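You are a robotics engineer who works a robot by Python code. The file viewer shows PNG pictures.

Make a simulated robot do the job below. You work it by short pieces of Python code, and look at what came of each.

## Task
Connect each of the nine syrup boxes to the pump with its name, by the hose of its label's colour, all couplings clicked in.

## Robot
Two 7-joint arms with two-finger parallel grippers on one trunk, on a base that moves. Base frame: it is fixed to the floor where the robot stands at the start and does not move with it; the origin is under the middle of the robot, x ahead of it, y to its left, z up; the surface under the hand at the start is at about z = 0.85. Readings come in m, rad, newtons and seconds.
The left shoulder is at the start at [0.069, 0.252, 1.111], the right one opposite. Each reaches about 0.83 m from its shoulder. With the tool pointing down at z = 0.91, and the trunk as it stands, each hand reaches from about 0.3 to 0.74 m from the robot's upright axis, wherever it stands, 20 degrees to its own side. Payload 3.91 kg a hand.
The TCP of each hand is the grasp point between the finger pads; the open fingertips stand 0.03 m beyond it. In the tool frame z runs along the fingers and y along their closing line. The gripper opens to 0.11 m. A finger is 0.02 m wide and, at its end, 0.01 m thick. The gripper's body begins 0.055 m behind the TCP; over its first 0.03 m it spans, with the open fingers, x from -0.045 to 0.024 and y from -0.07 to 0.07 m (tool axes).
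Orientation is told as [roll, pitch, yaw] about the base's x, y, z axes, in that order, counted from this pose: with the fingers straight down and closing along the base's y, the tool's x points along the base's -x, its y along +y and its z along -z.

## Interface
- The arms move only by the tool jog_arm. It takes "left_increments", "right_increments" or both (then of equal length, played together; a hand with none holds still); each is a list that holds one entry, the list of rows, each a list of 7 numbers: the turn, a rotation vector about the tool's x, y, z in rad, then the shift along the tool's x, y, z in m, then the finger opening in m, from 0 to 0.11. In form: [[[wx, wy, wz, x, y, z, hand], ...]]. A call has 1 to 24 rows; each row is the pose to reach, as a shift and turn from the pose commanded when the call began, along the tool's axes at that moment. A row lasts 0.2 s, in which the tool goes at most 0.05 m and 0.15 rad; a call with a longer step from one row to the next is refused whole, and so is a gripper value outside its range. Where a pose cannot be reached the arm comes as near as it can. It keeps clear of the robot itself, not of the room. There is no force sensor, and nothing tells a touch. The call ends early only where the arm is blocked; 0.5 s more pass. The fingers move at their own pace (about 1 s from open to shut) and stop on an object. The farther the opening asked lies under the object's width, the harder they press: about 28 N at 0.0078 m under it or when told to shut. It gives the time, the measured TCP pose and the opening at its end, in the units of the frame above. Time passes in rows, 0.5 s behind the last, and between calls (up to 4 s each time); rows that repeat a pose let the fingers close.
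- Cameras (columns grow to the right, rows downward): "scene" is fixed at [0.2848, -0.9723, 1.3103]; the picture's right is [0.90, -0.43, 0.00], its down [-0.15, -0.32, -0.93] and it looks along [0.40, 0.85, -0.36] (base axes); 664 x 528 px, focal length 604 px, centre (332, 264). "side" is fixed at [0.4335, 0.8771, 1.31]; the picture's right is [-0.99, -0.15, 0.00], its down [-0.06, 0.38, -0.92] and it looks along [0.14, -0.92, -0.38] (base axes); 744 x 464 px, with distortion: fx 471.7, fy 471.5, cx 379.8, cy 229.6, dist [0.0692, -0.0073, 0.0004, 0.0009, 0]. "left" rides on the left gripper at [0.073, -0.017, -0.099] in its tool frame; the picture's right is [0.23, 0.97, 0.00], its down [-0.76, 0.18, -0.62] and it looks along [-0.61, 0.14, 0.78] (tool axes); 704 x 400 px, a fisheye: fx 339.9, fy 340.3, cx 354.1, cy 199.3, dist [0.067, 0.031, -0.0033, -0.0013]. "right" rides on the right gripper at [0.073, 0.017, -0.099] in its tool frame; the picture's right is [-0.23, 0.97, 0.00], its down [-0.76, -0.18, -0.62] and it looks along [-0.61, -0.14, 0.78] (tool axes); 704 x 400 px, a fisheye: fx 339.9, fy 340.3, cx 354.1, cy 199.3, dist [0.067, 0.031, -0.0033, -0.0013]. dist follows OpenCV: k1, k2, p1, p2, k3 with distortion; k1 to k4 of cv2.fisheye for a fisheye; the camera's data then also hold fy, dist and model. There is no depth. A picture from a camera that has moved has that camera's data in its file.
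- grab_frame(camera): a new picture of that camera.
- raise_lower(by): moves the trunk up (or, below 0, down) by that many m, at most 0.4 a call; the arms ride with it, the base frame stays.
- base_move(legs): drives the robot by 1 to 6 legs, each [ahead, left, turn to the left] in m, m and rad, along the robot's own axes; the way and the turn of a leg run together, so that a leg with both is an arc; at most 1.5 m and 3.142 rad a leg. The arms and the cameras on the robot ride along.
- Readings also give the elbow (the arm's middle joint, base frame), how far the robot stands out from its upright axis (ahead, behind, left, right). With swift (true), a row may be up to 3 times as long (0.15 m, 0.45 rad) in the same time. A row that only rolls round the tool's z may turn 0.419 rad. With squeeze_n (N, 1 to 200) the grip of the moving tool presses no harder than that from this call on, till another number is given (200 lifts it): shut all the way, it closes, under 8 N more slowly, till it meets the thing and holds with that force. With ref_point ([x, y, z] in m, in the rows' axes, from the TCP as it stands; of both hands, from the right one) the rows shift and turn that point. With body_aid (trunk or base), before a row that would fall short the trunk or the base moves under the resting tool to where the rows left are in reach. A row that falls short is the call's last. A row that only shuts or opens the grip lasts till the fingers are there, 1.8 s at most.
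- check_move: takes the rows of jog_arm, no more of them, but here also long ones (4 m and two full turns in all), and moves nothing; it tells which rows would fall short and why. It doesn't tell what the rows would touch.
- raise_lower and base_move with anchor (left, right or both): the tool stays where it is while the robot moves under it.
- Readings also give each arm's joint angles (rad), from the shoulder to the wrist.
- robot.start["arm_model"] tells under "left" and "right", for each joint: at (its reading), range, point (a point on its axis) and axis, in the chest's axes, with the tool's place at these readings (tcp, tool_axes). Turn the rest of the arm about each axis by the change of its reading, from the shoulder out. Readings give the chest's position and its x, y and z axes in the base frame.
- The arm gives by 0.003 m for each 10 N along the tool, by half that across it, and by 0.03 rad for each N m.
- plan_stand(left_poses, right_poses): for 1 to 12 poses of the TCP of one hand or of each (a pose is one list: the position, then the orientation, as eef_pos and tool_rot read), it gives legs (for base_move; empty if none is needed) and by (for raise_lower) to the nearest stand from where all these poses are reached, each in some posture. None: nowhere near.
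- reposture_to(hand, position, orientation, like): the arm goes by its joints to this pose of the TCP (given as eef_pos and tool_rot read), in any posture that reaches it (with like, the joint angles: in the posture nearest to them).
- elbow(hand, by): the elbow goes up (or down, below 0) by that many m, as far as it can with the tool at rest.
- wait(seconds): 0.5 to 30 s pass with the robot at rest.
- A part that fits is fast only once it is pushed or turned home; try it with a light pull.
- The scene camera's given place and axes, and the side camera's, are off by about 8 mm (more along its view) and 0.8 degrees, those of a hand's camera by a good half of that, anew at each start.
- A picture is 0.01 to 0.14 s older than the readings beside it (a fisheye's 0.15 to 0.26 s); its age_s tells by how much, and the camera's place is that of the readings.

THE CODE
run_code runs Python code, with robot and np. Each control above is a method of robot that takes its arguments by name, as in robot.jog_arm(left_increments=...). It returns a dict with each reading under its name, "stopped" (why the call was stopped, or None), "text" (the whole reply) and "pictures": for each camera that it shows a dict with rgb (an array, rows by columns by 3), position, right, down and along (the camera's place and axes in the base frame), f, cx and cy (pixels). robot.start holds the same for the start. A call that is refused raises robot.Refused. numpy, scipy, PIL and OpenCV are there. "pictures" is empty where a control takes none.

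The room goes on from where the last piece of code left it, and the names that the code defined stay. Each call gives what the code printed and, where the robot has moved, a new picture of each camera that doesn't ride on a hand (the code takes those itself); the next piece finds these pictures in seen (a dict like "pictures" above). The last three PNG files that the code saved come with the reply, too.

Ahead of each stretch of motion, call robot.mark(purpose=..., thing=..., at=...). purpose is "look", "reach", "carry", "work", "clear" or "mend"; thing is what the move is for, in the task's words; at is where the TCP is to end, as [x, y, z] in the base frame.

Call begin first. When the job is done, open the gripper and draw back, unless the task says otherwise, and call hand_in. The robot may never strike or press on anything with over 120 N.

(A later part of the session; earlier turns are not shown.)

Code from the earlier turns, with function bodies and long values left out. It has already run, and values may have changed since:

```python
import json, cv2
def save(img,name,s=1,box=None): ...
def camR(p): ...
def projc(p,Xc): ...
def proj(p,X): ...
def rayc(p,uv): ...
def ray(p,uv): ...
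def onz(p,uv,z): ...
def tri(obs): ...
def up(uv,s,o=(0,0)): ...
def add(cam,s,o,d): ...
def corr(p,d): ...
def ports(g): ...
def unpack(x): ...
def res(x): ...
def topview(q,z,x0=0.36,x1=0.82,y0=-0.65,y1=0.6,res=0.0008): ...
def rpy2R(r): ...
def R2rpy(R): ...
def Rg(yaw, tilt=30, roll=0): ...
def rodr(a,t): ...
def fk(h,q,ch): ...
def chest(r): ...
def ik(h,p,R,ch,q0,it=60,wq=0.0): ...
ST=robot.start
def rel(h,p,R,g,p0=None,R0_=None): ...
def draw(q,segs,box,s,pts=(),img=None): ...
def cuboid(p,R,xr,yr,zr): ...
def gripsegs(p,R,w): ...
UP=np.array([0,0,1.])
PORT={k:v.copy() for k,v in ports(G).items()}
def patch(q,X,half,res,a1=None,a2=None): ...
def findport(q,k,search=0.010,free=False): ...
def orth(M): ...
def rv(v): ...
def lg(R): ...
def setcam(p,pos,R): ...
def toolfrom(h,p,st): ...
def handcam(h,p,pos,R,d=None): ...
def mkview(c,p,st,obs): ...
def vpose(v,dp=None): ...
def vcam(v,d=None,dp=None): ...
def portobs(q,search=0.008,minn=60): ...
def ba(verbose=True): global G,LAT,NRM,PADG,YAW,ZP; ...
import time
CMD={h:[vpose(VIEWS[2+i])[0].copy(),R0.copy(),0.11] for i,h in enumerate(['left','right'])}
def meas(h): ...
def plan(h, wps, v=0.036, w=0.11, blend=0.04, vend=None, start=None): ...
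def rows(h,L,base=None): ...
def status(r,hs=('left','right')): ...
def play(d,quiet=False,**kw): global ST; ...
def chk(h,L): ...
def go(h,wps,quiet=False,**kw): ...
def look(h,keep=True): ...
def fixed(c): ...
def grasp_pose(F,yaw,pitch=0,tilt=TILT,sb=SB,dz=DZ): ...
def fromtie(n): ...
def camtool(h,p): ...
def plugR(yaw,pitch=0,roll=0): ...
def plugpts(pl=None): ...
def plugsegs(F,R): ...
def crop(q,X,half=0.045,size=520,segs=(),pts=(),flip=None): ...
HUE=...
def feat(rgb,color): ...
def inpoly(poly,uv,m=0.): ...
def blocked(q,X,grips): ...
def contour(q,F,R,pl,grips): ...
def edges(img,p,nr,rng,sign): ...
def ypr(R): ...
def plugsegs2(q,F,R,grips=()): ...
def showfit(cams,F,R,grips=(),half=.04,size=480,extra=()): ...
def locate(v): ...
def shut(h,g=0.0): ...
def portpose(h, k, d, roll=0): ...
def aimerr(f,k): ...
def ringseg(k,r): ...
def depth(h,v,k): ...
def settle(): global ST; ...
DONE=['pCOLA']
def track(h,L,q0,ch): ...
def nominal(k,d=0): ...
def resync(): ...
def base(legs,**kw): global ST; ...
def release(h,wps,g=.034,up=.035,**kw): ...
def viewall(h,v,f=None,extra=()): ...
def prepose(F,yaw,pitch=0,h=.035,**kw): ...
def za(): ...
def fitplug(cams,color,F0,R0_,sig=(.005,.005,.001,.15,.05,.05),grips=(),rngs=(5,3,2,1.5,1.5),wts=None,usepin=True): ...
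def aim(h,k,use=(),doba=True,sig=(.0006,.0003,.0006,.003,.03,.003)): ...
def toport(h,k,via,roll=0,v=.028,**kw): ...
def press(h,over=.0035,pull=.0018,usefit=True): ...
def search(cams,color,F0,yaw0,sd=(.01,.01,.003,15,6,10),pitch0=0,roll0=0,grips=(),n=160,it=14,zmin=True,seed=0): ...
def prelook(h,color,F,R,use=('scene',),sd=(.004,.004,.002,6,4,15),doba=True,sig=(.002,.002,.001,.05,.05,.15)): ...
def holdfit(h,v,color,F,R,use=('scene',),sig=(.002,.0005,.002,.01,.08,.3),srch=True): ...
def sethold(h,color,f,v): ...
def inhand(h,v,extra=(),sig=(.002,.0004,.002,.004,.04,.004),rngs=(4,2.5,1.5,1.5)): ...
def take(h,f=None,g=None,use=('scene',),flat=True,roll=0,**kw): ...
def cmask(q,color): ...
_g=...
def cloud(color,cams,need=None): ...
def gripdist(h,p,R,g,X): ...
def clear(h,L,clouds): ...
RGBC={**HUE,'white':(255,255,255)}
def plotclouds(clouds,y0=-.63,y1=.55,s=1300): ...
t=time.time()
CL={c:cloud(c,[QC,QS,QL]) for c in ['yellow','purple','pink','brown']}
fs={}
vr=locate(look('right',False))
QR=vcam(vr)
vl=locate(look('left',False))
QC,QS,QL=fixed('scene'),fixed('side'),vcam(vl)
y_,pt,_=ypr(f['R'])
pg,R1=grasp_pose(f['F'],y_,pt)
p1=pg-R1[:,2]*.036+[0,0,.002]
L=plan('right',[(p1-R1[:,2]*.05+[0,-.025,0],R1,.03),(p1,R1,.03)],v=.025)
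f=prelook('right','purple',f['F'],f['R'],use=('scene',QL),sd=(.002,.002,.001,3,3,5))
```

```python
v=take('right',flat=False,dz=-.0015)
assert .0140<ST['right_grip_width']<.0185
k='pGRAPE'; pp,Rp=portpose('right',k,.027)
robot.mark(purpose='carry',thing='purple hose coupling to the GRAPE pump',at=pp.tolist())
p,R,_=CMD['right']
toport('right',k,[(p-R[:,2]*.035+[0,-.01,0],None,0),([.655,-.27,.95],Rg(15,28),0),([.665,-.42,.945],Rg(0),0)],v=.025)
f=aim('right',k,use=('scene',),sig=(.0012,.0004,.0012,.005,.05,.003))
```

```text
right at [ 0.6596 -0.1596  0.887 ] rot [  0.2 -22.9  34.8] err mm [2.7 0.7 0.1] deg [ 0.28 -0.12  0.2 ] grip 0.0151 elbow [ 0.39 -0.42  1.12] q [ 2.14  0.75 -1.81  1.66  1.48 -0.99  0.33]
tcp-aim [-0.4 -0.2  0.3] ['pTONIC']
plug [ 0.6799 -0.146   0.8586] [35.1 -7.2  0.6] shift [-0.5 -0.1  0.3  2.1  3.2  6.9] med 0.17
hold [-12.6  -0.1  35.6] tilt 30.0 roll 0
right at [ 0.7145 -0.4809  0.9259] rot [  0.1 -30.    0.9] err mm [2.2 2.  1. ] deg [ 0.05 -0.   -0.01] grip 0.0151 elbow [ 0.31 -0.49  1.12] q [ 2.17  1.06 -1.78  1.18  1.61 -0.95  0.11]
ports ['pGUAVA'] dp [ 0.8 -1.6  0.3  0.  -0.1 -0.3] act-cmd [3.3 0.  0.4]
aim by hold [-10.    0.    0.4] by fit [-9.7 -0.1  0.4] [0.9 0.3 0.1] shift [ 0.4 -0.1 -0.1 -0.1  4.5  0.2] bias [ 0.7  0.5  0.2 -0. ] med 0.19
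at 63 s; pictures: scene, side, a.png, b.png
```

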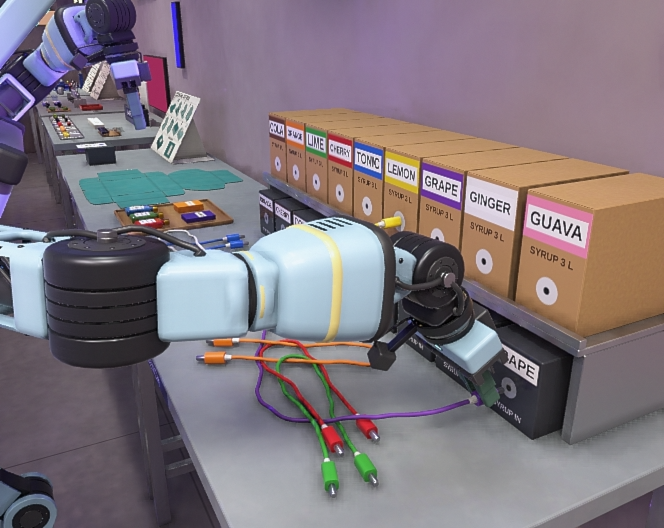

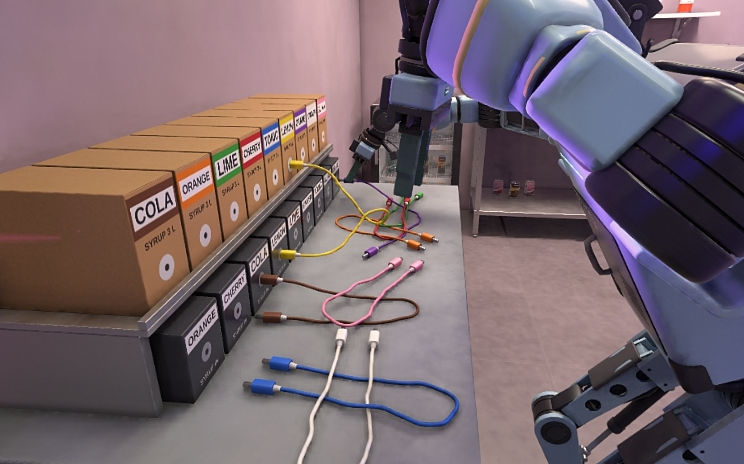

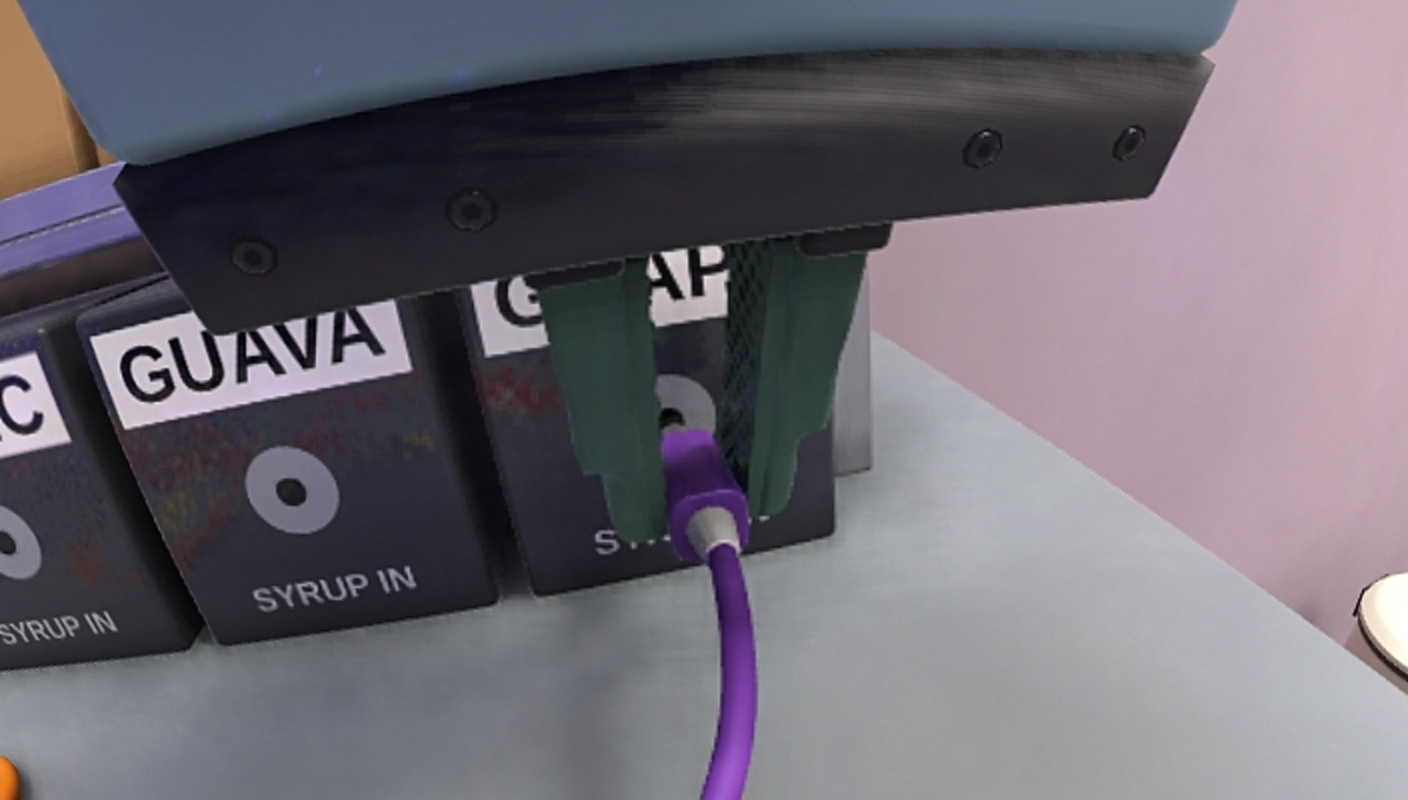

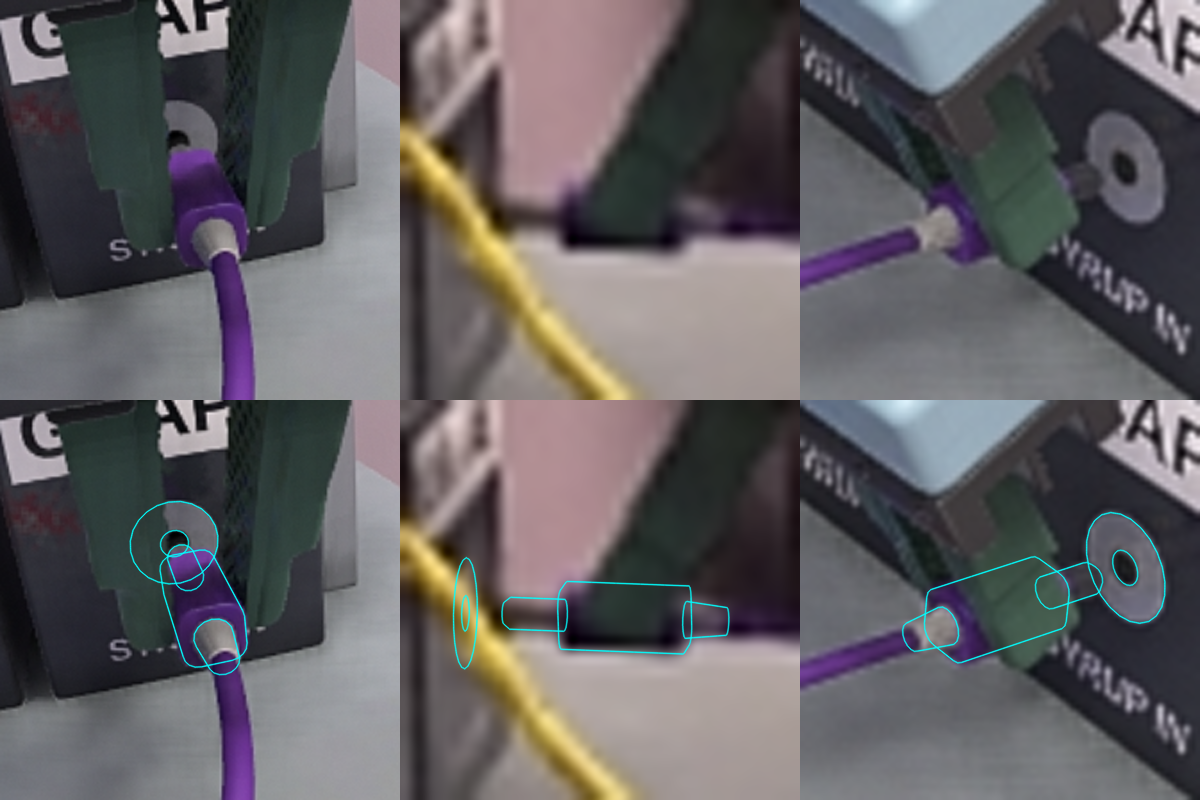

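```python
press('right')
vl=locate(look('left',False)); QC,QS,QL=fixed('scene'),fixed('side'),vcam(vl); save(np.vstack([topview(x,.854) for x in (QL,QC)]),'c.png'); save(QC['rgb'],'a.png',5,(180,320,420,510))
```

```text
hold [-12.9  -0.2  35.8] tilt 29.7 roll 0
pressed: reading from seat [ 0.1 -0.   1. ]
pulled: reading [-0.4 -0.4  0.8] face by ports [-0.6 -0.2  0.3] ['pGUAVA'] slip [-0.1  0.   0.  -0.1 -1.8  0.1] grip 0.0151
at 66 s; pictures: scene, side, b.png, c.png, a.png
```

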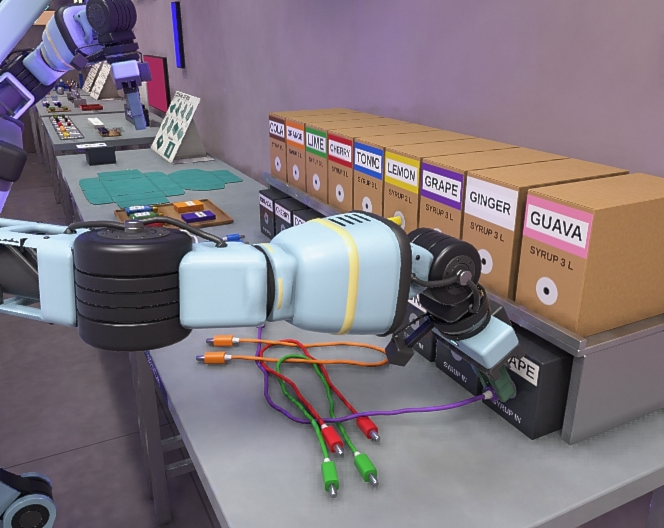

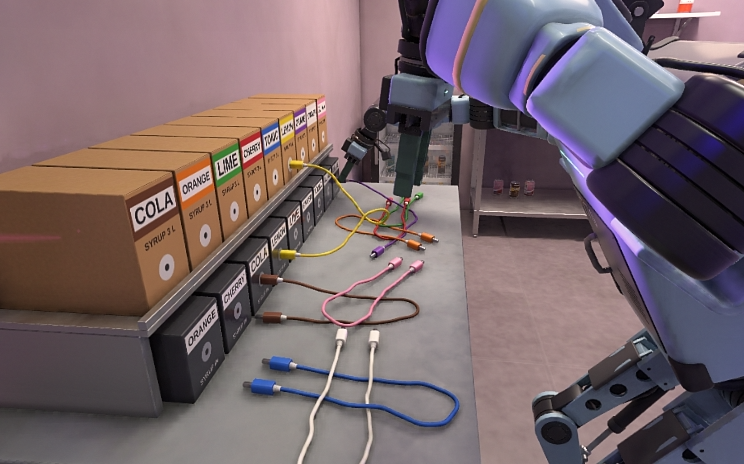

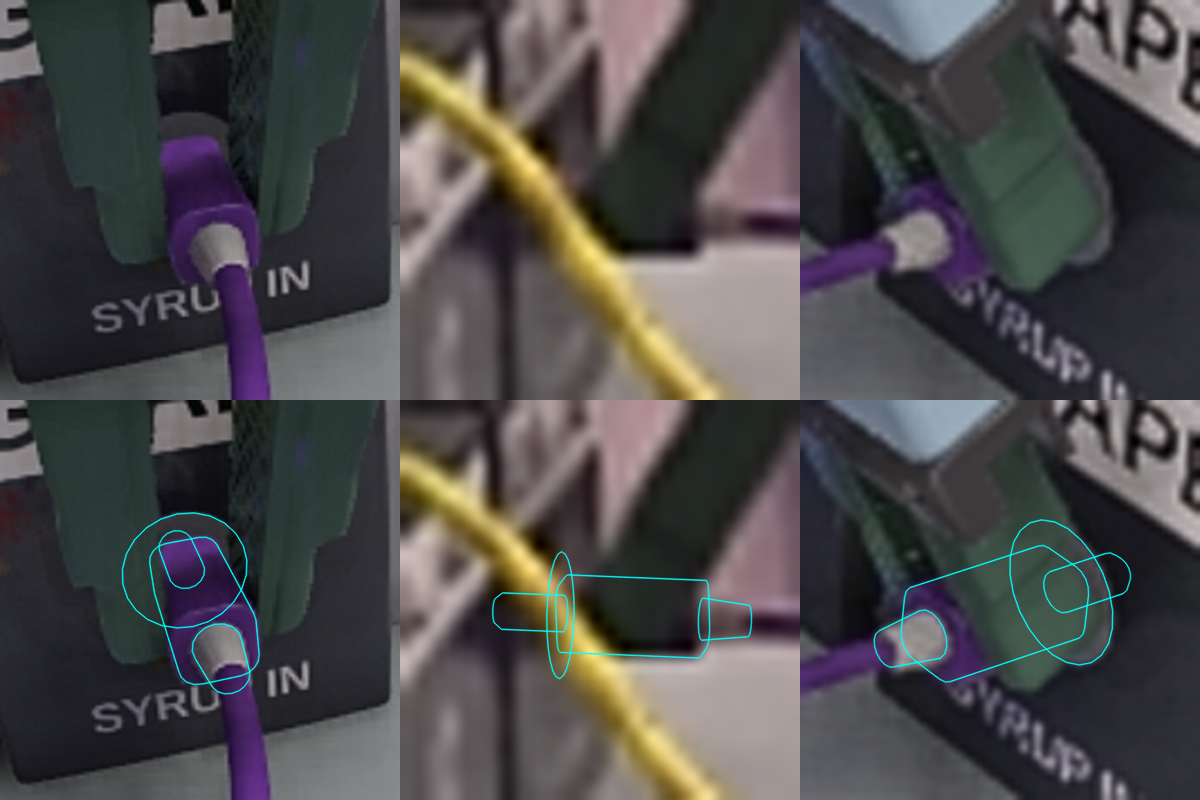

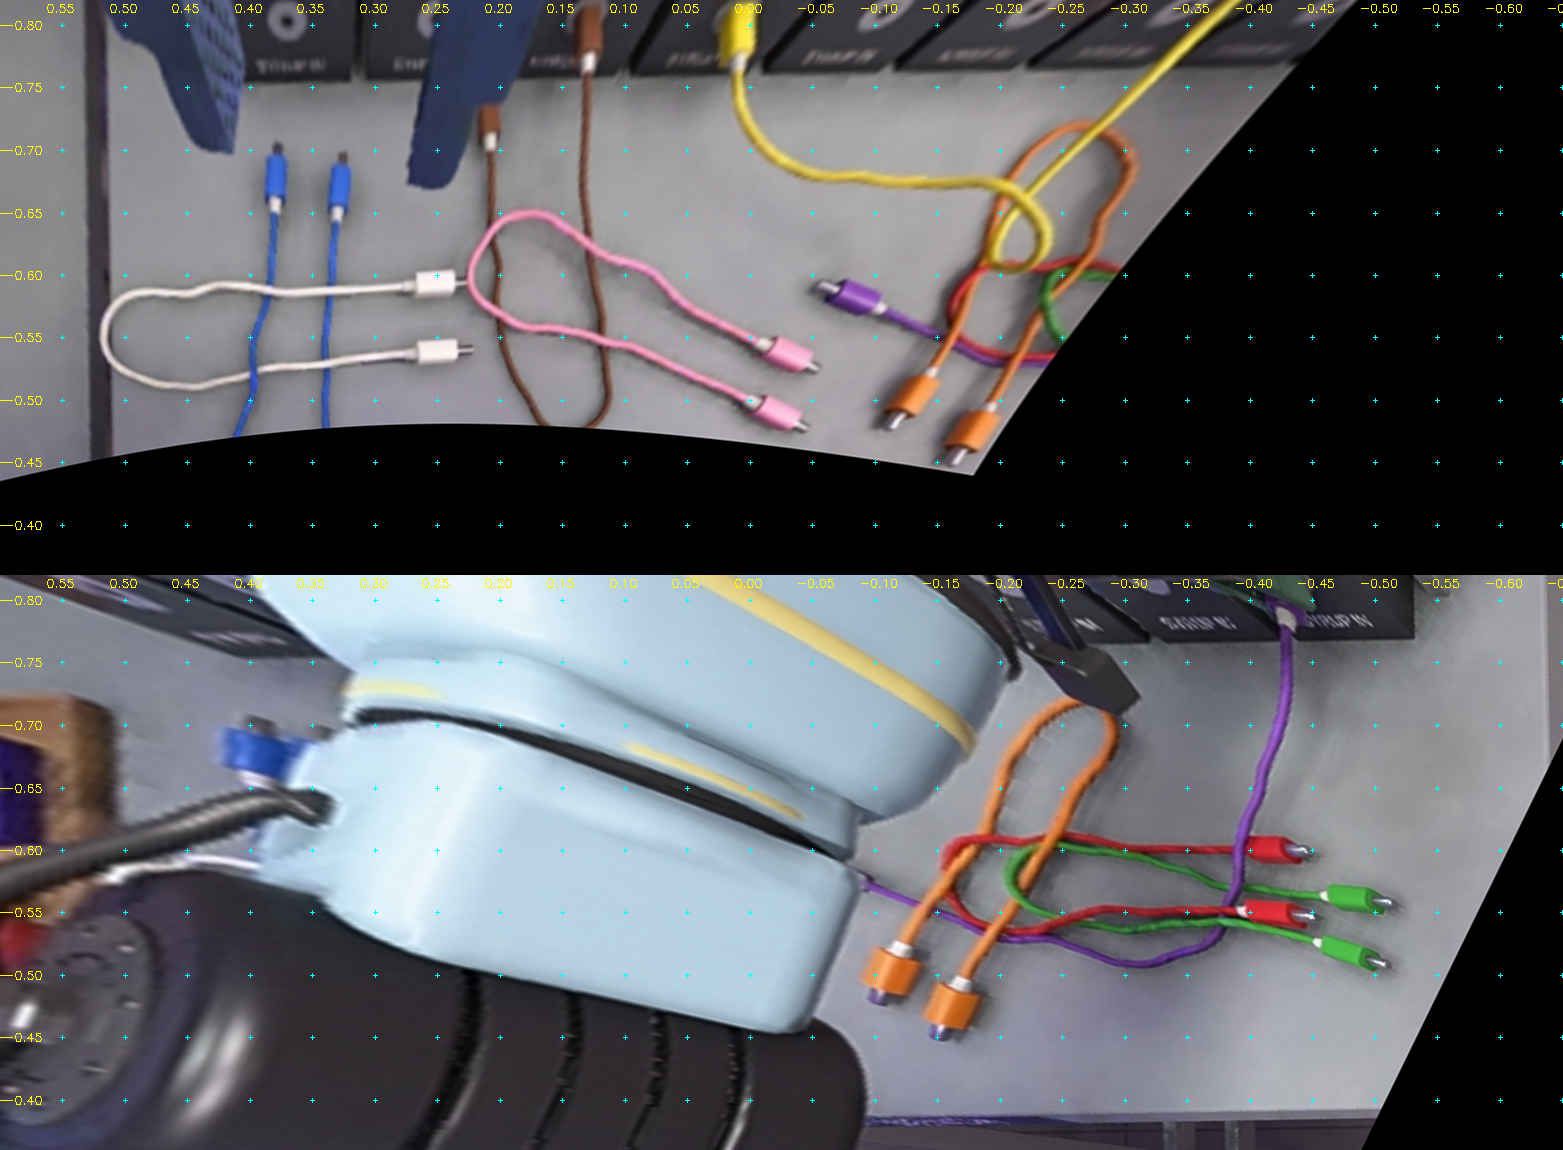

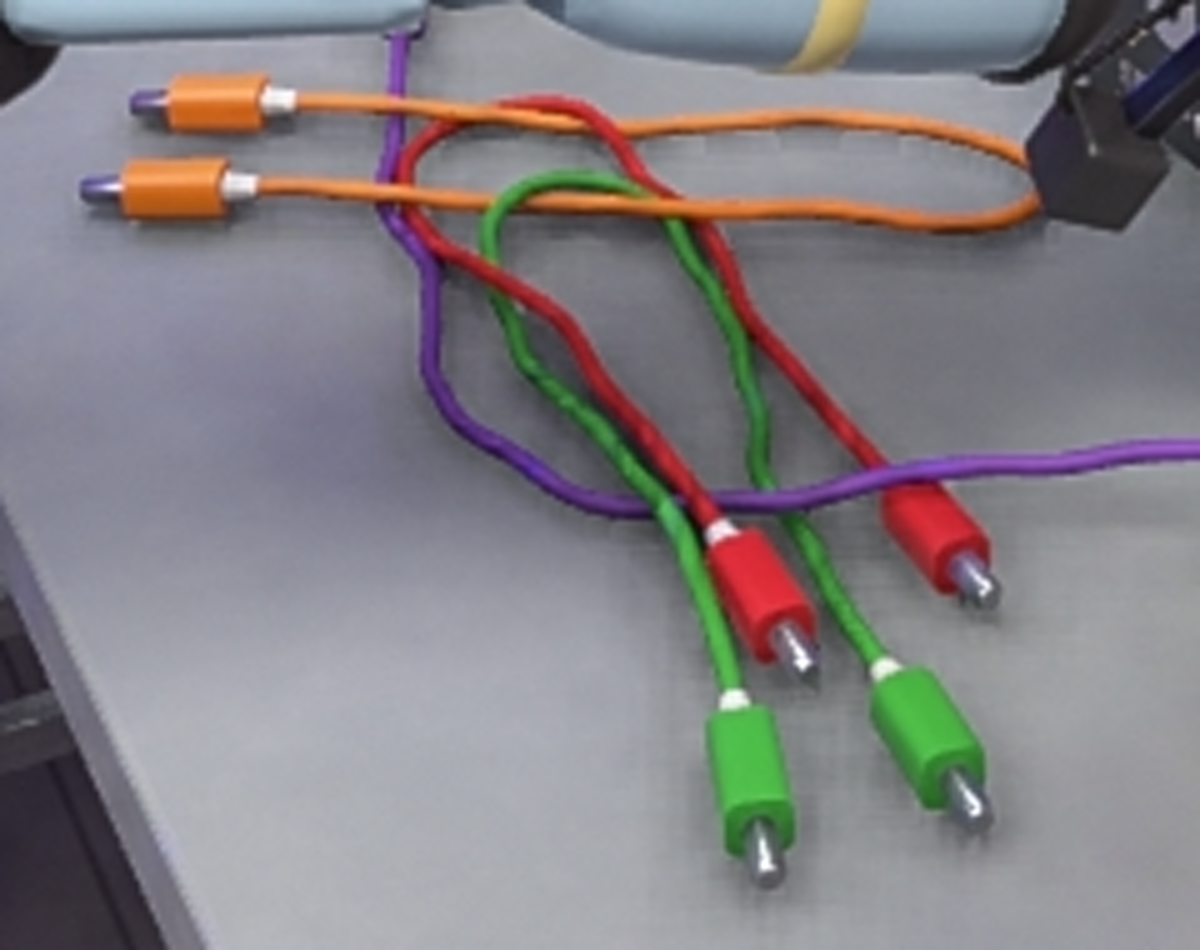

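```python
DONE.append('pGRAPE')
fo=search([QC,QS],'orange',[.456,-.16,za()],152,n=100,it=10); fo=fitplug([QC,QS,QL],'orange',fo['F'],fo['R'],usepin=False); print(fo['F'],ypr(fo['R']),fo['med'])
yo=ypr(fo['R'])[0]; pg,Rgp=grasp_pose(fo['F'],yo); print(pg)
B=np.array(ST['robot x, y, heading'])
for bx,by in [(.059,-.12),(.059,-.17),(.059,-.22),(.0,-.12),(.0,-.17)]:
    d=np.array([bx-B[0],by-B[1],0])
    wps=[(pg-d+[.0,.10,.22],Rg(-100,15),.03),(pg-d+[.01,.0,.12],Rg(-180,25),.03),(pg-d+[.01,0,.05],Rgp,.03),(pg-d,Rgp,.03),(pg-d+[0,0,.1],Rg(-190,25),0),(np.array([.55,-.2,1.1])-d,Rg(-120,25),0),(np.array([.6,-.21,1.25])-d,Rg(-60,40),0),(np.array([.62,-.21,1.45])-d,Rg(-30,70),0)]
    print(bx,by,chk('left',plan('left',wps))[:260])
wps=[([.66,-.46,1.0],None,.03),(pg+[.03,-.1,.15],Rg(80,20),.03),(pg+[.01,0,.05],Rgp,.03),(pg,Rgp,.03),(pg+[0,0,.1],Rg(130,25),0),([.55,-.2,1.1],Rg(70,25),0),([.6,-.21,1.25],Rg(20,40),0),([.62,-.21,1.45],Rg(0,70),0)]
print('right',chk('right',plan('right',wps))[:260])
```

```text
[ 0.4604 -0.1625  0.8576] [149.3  -4.7  -0.8] 0.18299907446508595
[ 0.4853 -0.1773  0.8816]
0.059 -0.12 left hand would fall short: row 12, 13, 14 (row 12: the arm would meet the robot's body; short by 0.008 m and 1.03 rad; another posture of the arm reaches the last pose; with body_aid the robot looks for a place from which the rows are in reach)
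0.059 -0.17 left hand would fall short: row 12, 13, 14 (row 12: the arm would meet the robot's body; short by 0.006 m and 0.873 rad; another posture of the arm reaches the last pose; with body_aid the robot looks for a place from which the rows are in reach)
0.059 -0.22 left hand would fall short: row 12, 13, 14 (row 12: the arm would meet the robot's body; short by 0.004 m and 0.593 rad; another posture of the arm reaches the last pose; with body_aid the robot looks for a place from which the rows are in reach)
0.0 -0.12 left hand would fall short: row 12, 13, 14 (row 12: the arm would meet the robot's body; short by 0.008 m and 1.065 rad; another posture of the arm reaches the last pose; with body_aid the robot looks for a place from which the rows are in reach)
0.0 -0.17 left hand would fall short: row 12, 13, 14 (row 12: the arm would meet the robot's body; short by 0.005 m and 0.716 rad; another posture of the arm reaches the last pose; with body_aid the robot looks for a place from which the rows are in reach)
right every row is in reach
at 66 s; pictures: scene, side
```

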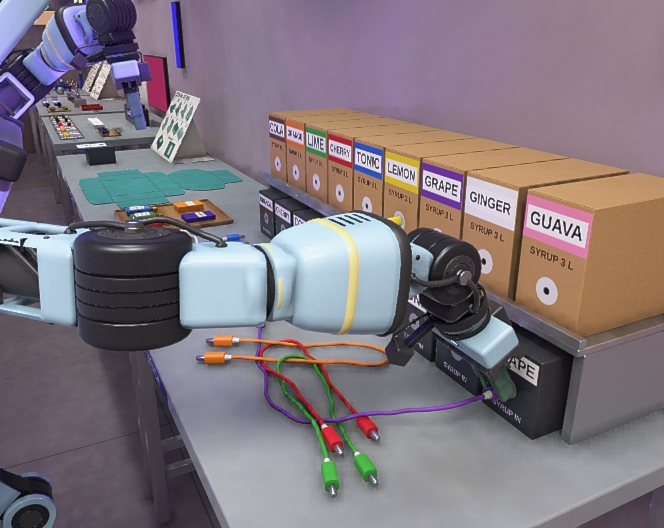

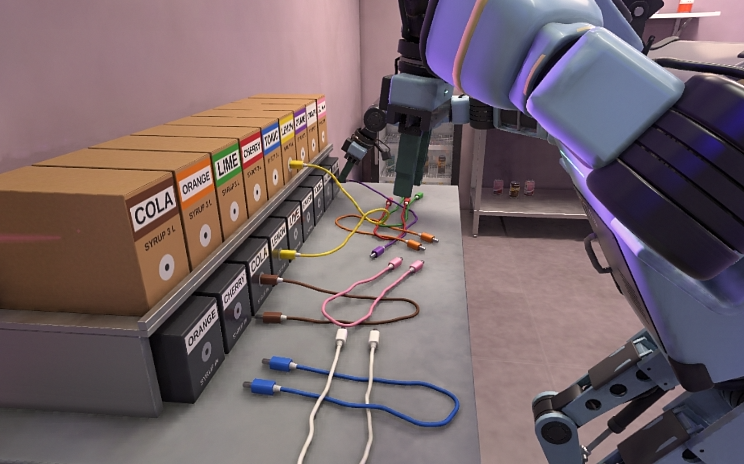

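```python
y_,pt,_=ypr(fo['R']); p1,R1=prepose(fo['F'],y_,pt)
L=release('right',[([.66,-.44,1.02],Rg(15,25),.03),([.56,-.30,1.04],Rg(85,20),.032),(p1+[.01,-.01,.05],Rg(y_-8,24),.032),(p1,R1,.032)],g=.032,w=.125)
clear('right',L,{'yellow':CL['yellow']})
robot.mark(purpose='reach',thing='orange hose coupling',at=(p1-UP*.035).tolist())
play({'right':L})
f=prelook('right','orange',fo['F'],fo['R'],use=('scene','side'),sd=(.002,.002,.001,3,3,5))
```

```text
yellow {'finger': (68, 25), 'body': (45, 25), 'wrist': (93, 25), 'cam': (103, 25)} of 26
right at [ 0.4936 -0.1808  0.9178] rot [ -0.3 -25.2 149.4] err mm [ 1.6  0.5 -1.1] deg [ 0.18 -0.21  0.01] grip 0.031 elbow [ 0.36 -0.45  1.12] q [ 2.11  0.89 -1.67  1.83  2.01 -1.54 -1.7 ]
ports [] dp [0. 0. 0. 0. 0. 0.] act-cmd [ 2.2  0.1 -1. ]
search [ 0.4603 -0.1621  0.8581] [149.5  -4.7   1.2] 0.63
plug [ 0.4599 -0.1619  0.8581] [150.1  -3.7   5.3] sd [ 0.3  0.1  0.3  6.6 11.4 38.1] med 0.18 za 0.8581
at 73 s; pictures: scene, side, a.png, b.png
```

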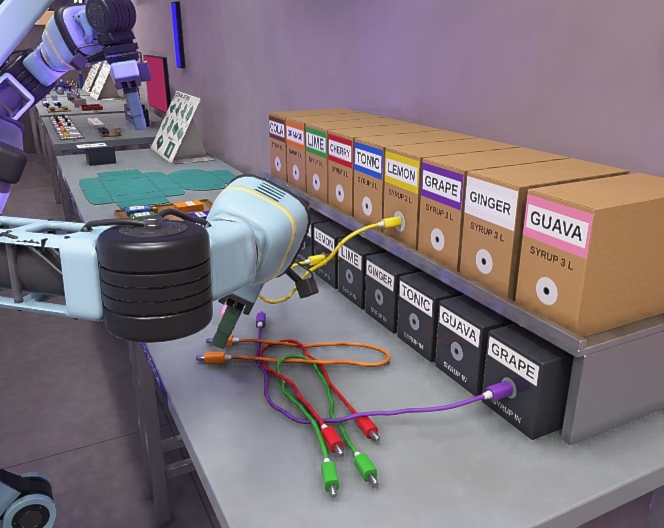

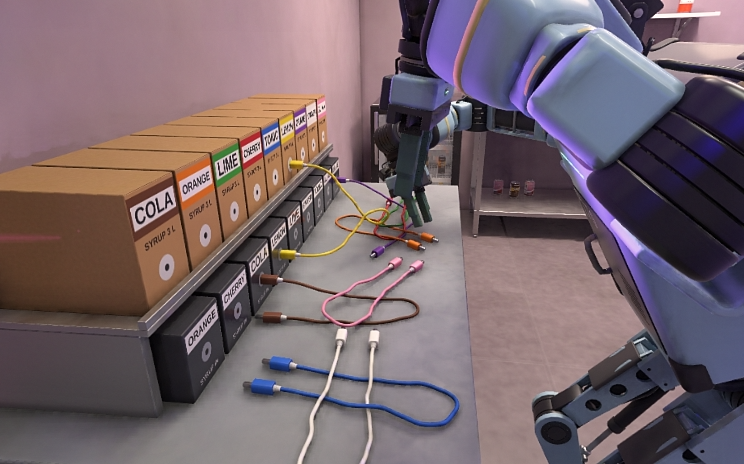

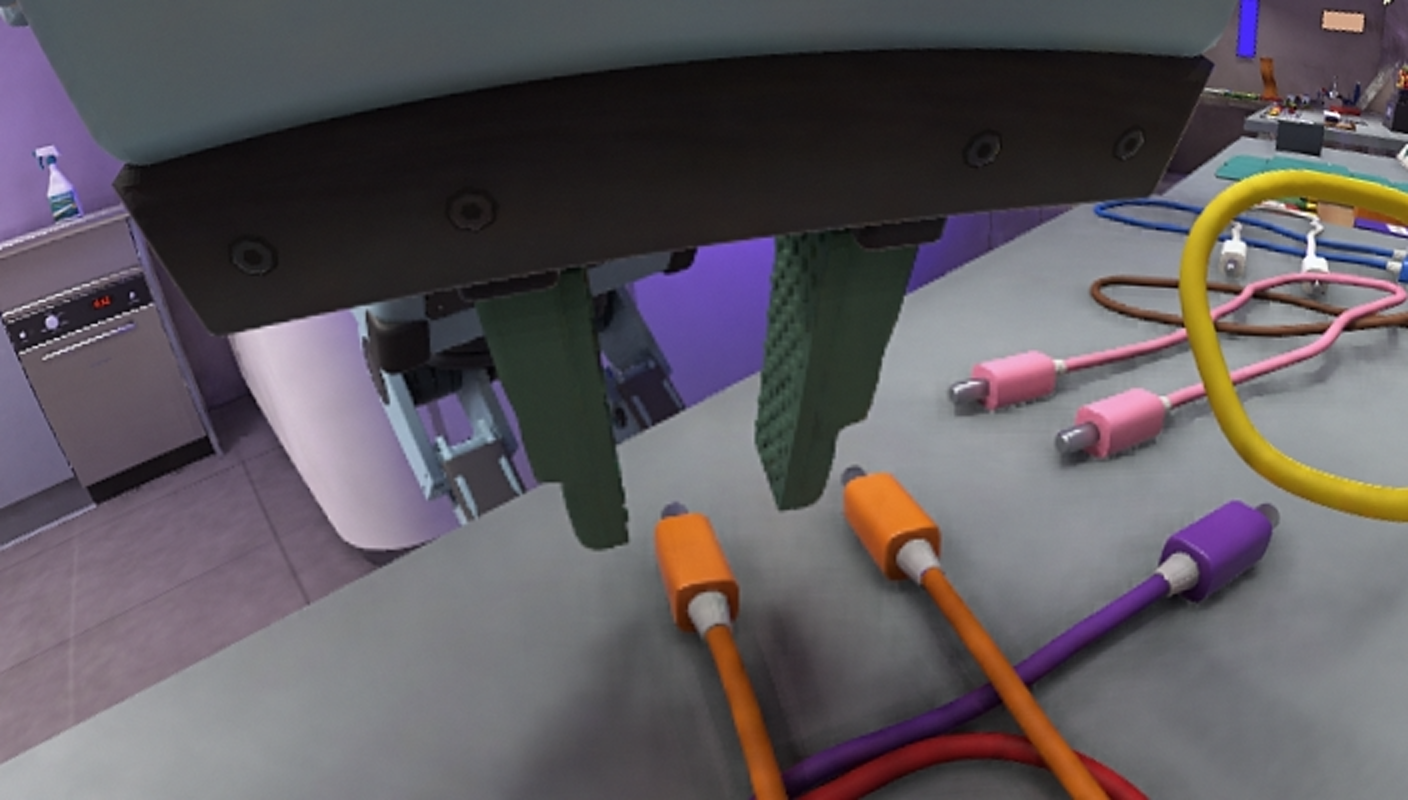

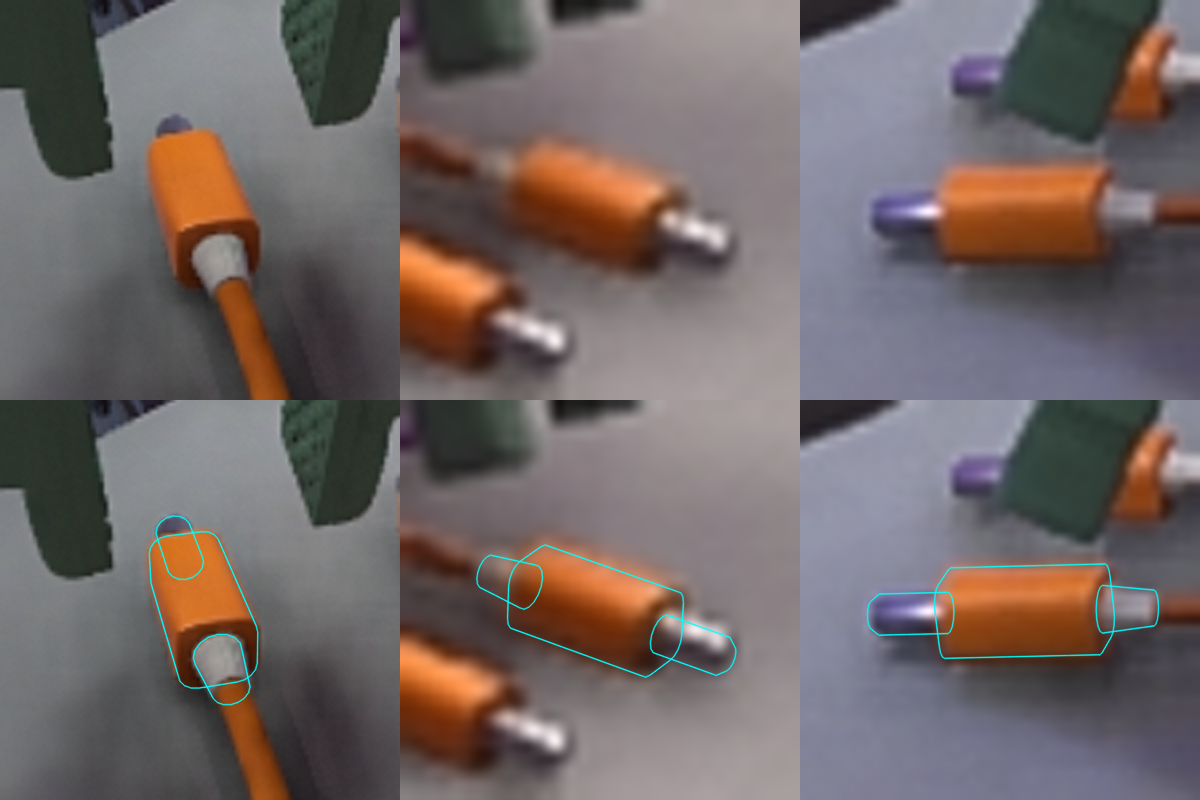

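```python
v=take('right',flat=False,dz=-.001)
assert .0140<ST['right_grip_width']<.0185
k='pORANGE'; pp,Rp=portpose('right',k,.027)
robot.mark(purpose='carry',thing='orange hose out of the heap, to the ORANGE pump',at=pp.tolist())
p,R,_=CMD['right']
go('right',[(p+[.0,0,.07],Rg(145,28),0),([.52,-.17,1.05],Rg(115,32),0),([.56,-.15,1.16],Rg(75,45),0)],v=.022,w=.1)
QC,QS=fixed('scene'),fixed('side'); save(QC['rgb'],'a.png',3.5,(150,180,480,510)); save(QS['rgb'],'b.png',5,(300,80,480,290))
```

```text
right at [ 0.4836 -0.1751  0.8875] rot [ -0.1 -26.4 150.1] err mm [2.3 0.5 1.6] deg [ 0.1   0.07 -0.07] grip 0.0151 elbow [ 0.36 -0.45  1.1 ] q [ 2.05  0.88 -1.71  1.84  1.98 -1.48 -1.71]
tcp-aim [0.2 0.6 1.9] []
plug [ 0.4603 -0.1613  0.8593] [150.1  -3.9   0.6] shift [-0.2  0.   1.2  1.6 -3.3 10.8] med 0.25
hold [-12.    0.   36.7] tilt 30.3 roll 0
right at [ 0.5641 -0.1489  1.1619] rot [  0.1 -45.   74.9] err mm [4.1 1.1 1.9] deg [0.05 0.07 0.02] grip 0.015 elbow [ 0.31 -0.47  1.2 ] q [ 2.5   1.   -1.55  1.78  2.24 -1.18 -0.49]
at 78 s; pictures: scene, side, a.png, b.png
```

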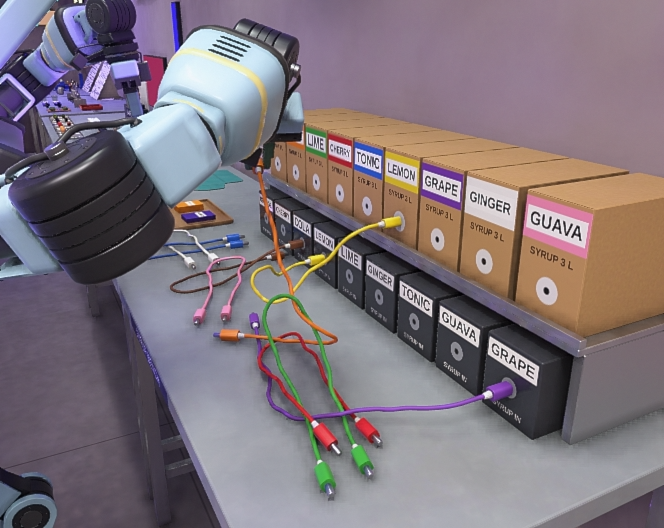

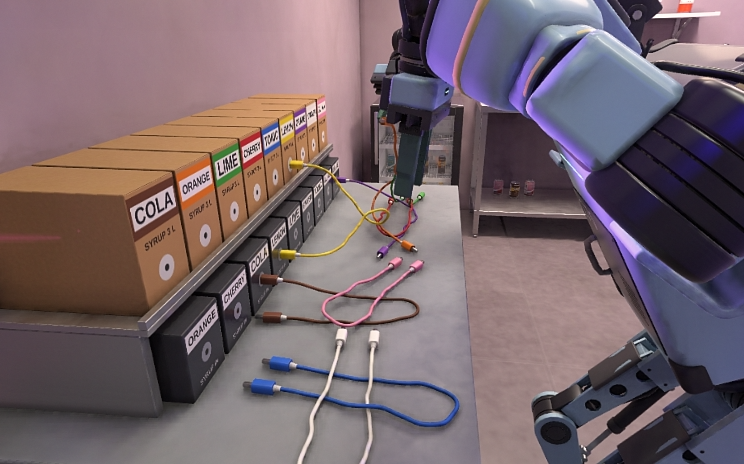

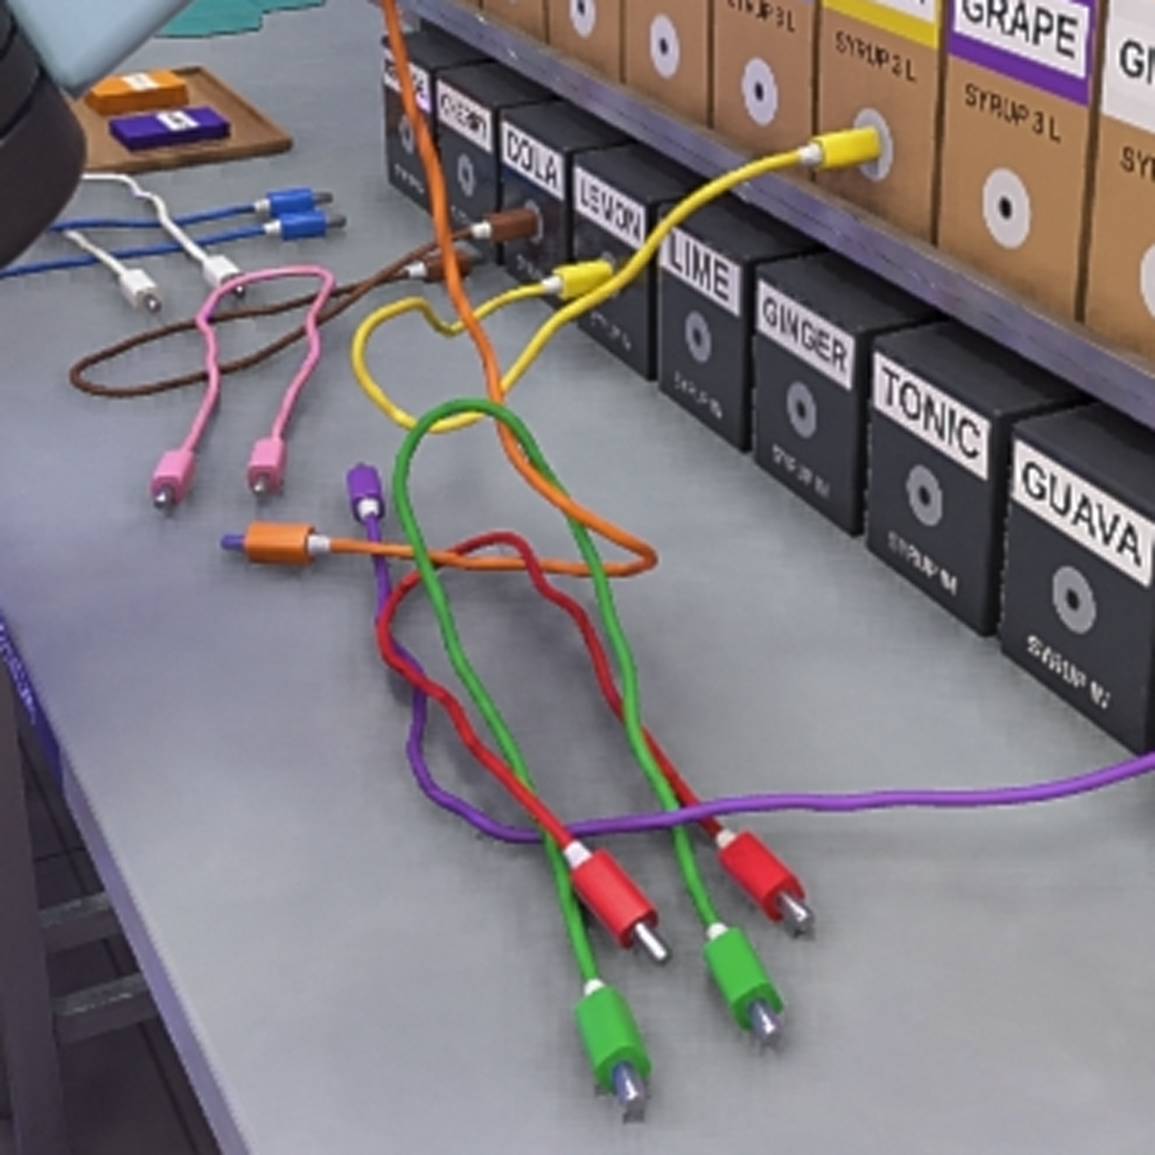

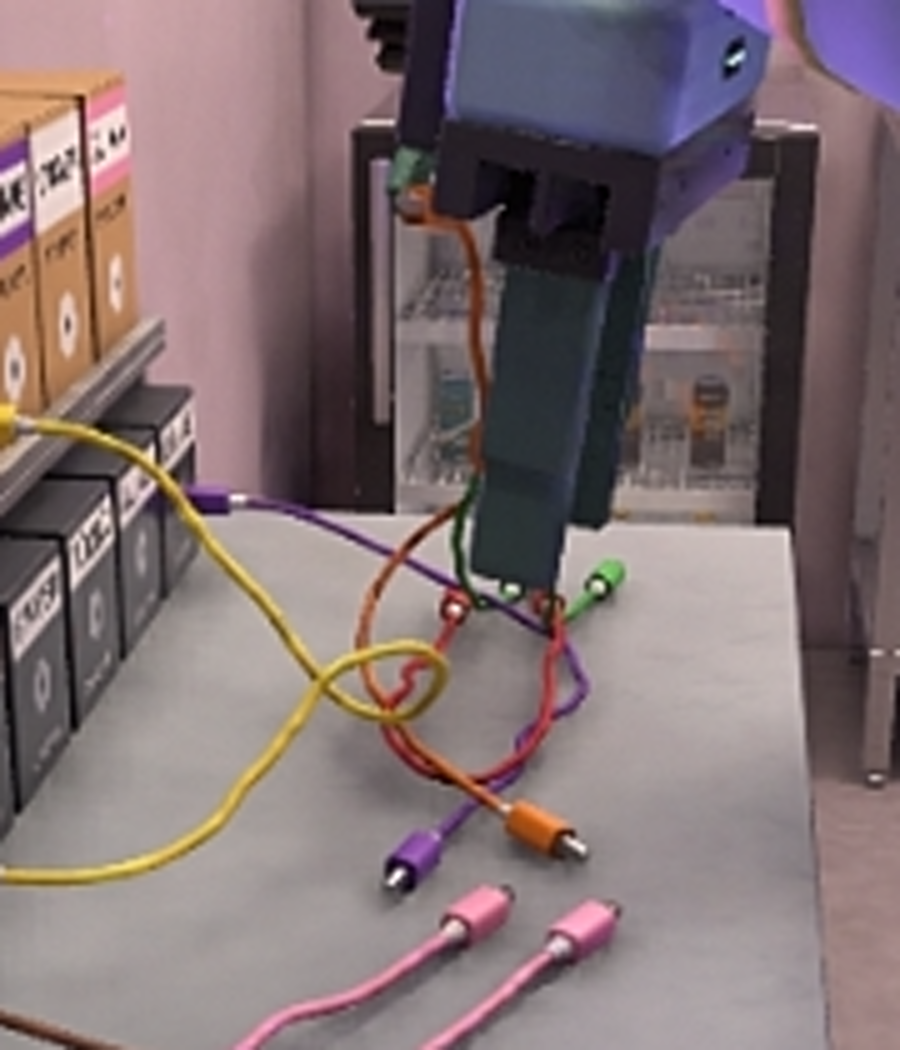

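```python
go('right',[([.56,-.09,1.25],Rg(55,55),0),([.56,-.04,1.32],Rg(40,62),0)],v=.018,w=.1)
QC,QS=fixed('scene'),fixed('side'); save(QC['rgb'],'a.png',3,(130,130,480,510)); save(QS['rgb'],'b.png',5,(300,80,480,290))
```

```text
right at [ 0.5615 -0.0379  1.3212] rot [  0.1 -61.9  40. ] err mm [1.5 2.1 1.2] deg [0.   0.08 0.15] grip 0.015 elbow [ 0.35 -0.4   1.27] q [ 2.65  0.7  -1.31  1.84  1.59 -1.11  0.65]
at 82 s; pictures: scene, side, a.png, b.png
```

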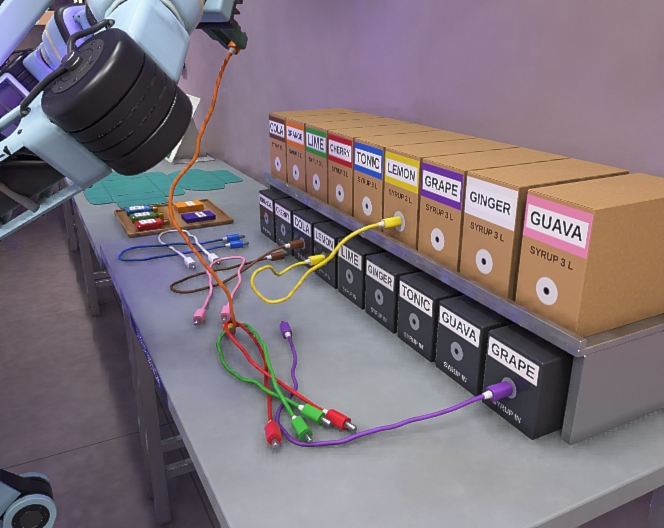

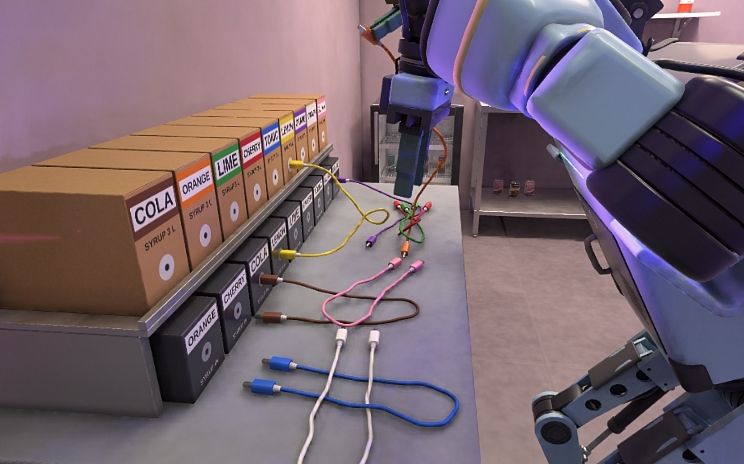

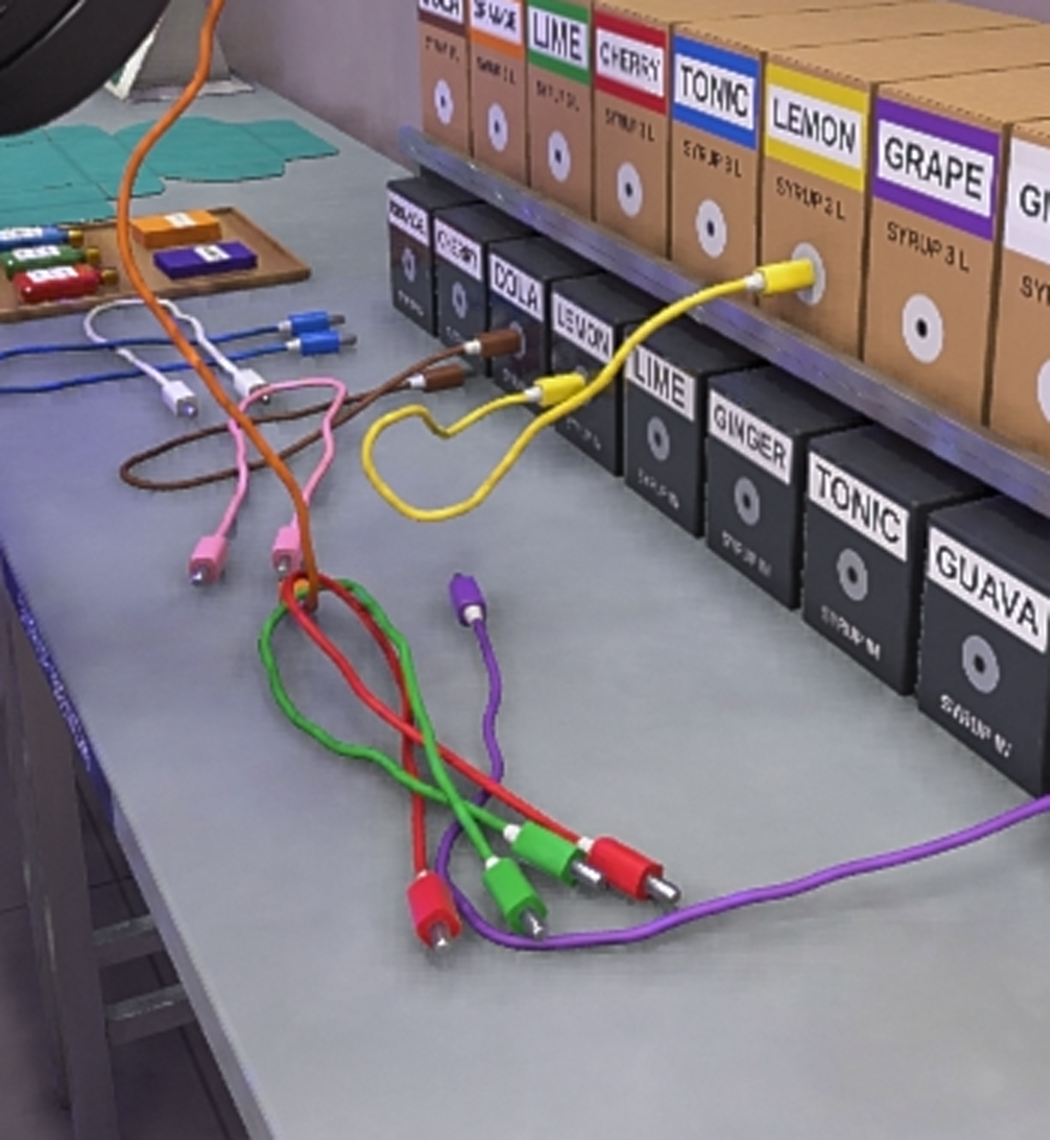

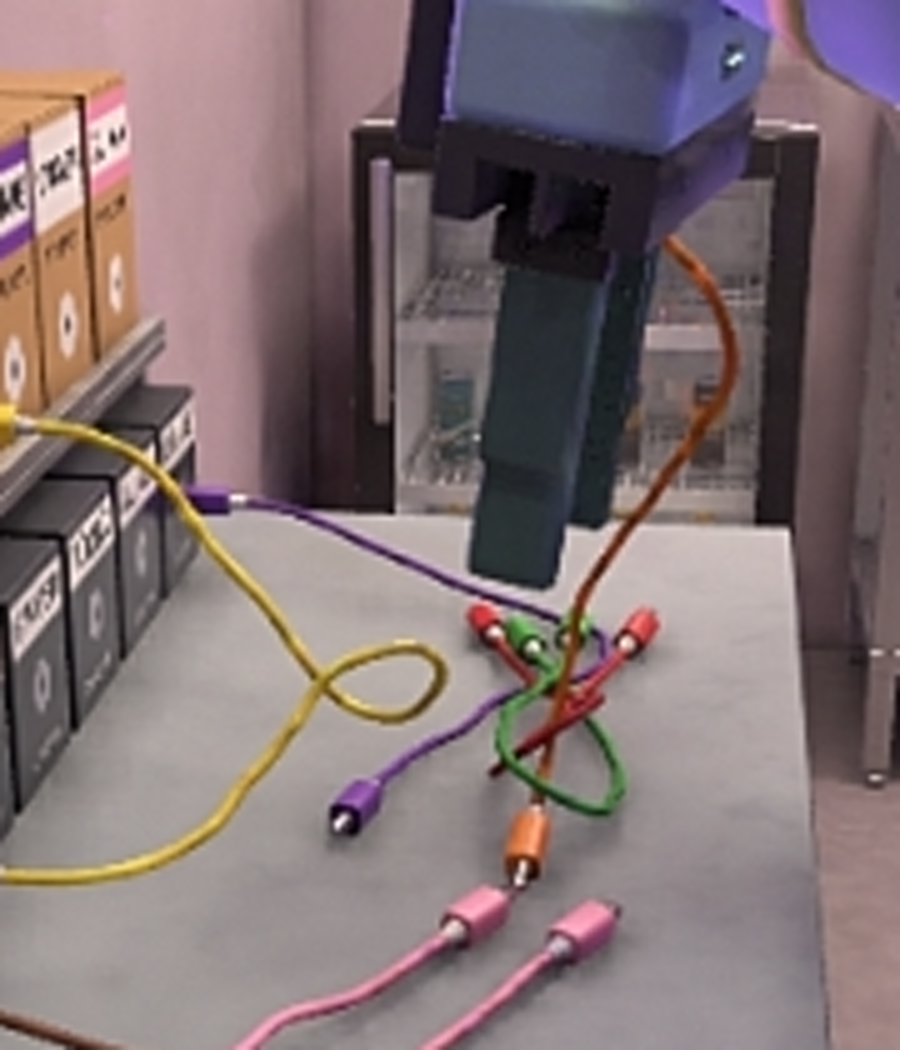

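```python
vl=locate(look('left',False)); QL=vcam(vl)
X=np.array([.52,-.13,.88])
save(np.hstack([crop(q,X,.10,520) for q in (QC,QS,QL)]),'a.png')
for n,a,b in [('O2 collar',up((305,600),3,(130,130)),up((538,805),5,(300,80)))]: print(tri([(QC,a),(QS,b)]))
CL.update({c:cloud(c,[QC,QS]) for c in ['orange','red','green']}); save(plotclouds({c:CL[c] for c in ['orange','red','green']}),'b.png')
```

```text
(array([ 0.5164, -0.1164,  0.8713]), [array([-0.1,  0. ]), array([-0., -0.])])
at 82 s; pictures: a.png, b.png
```

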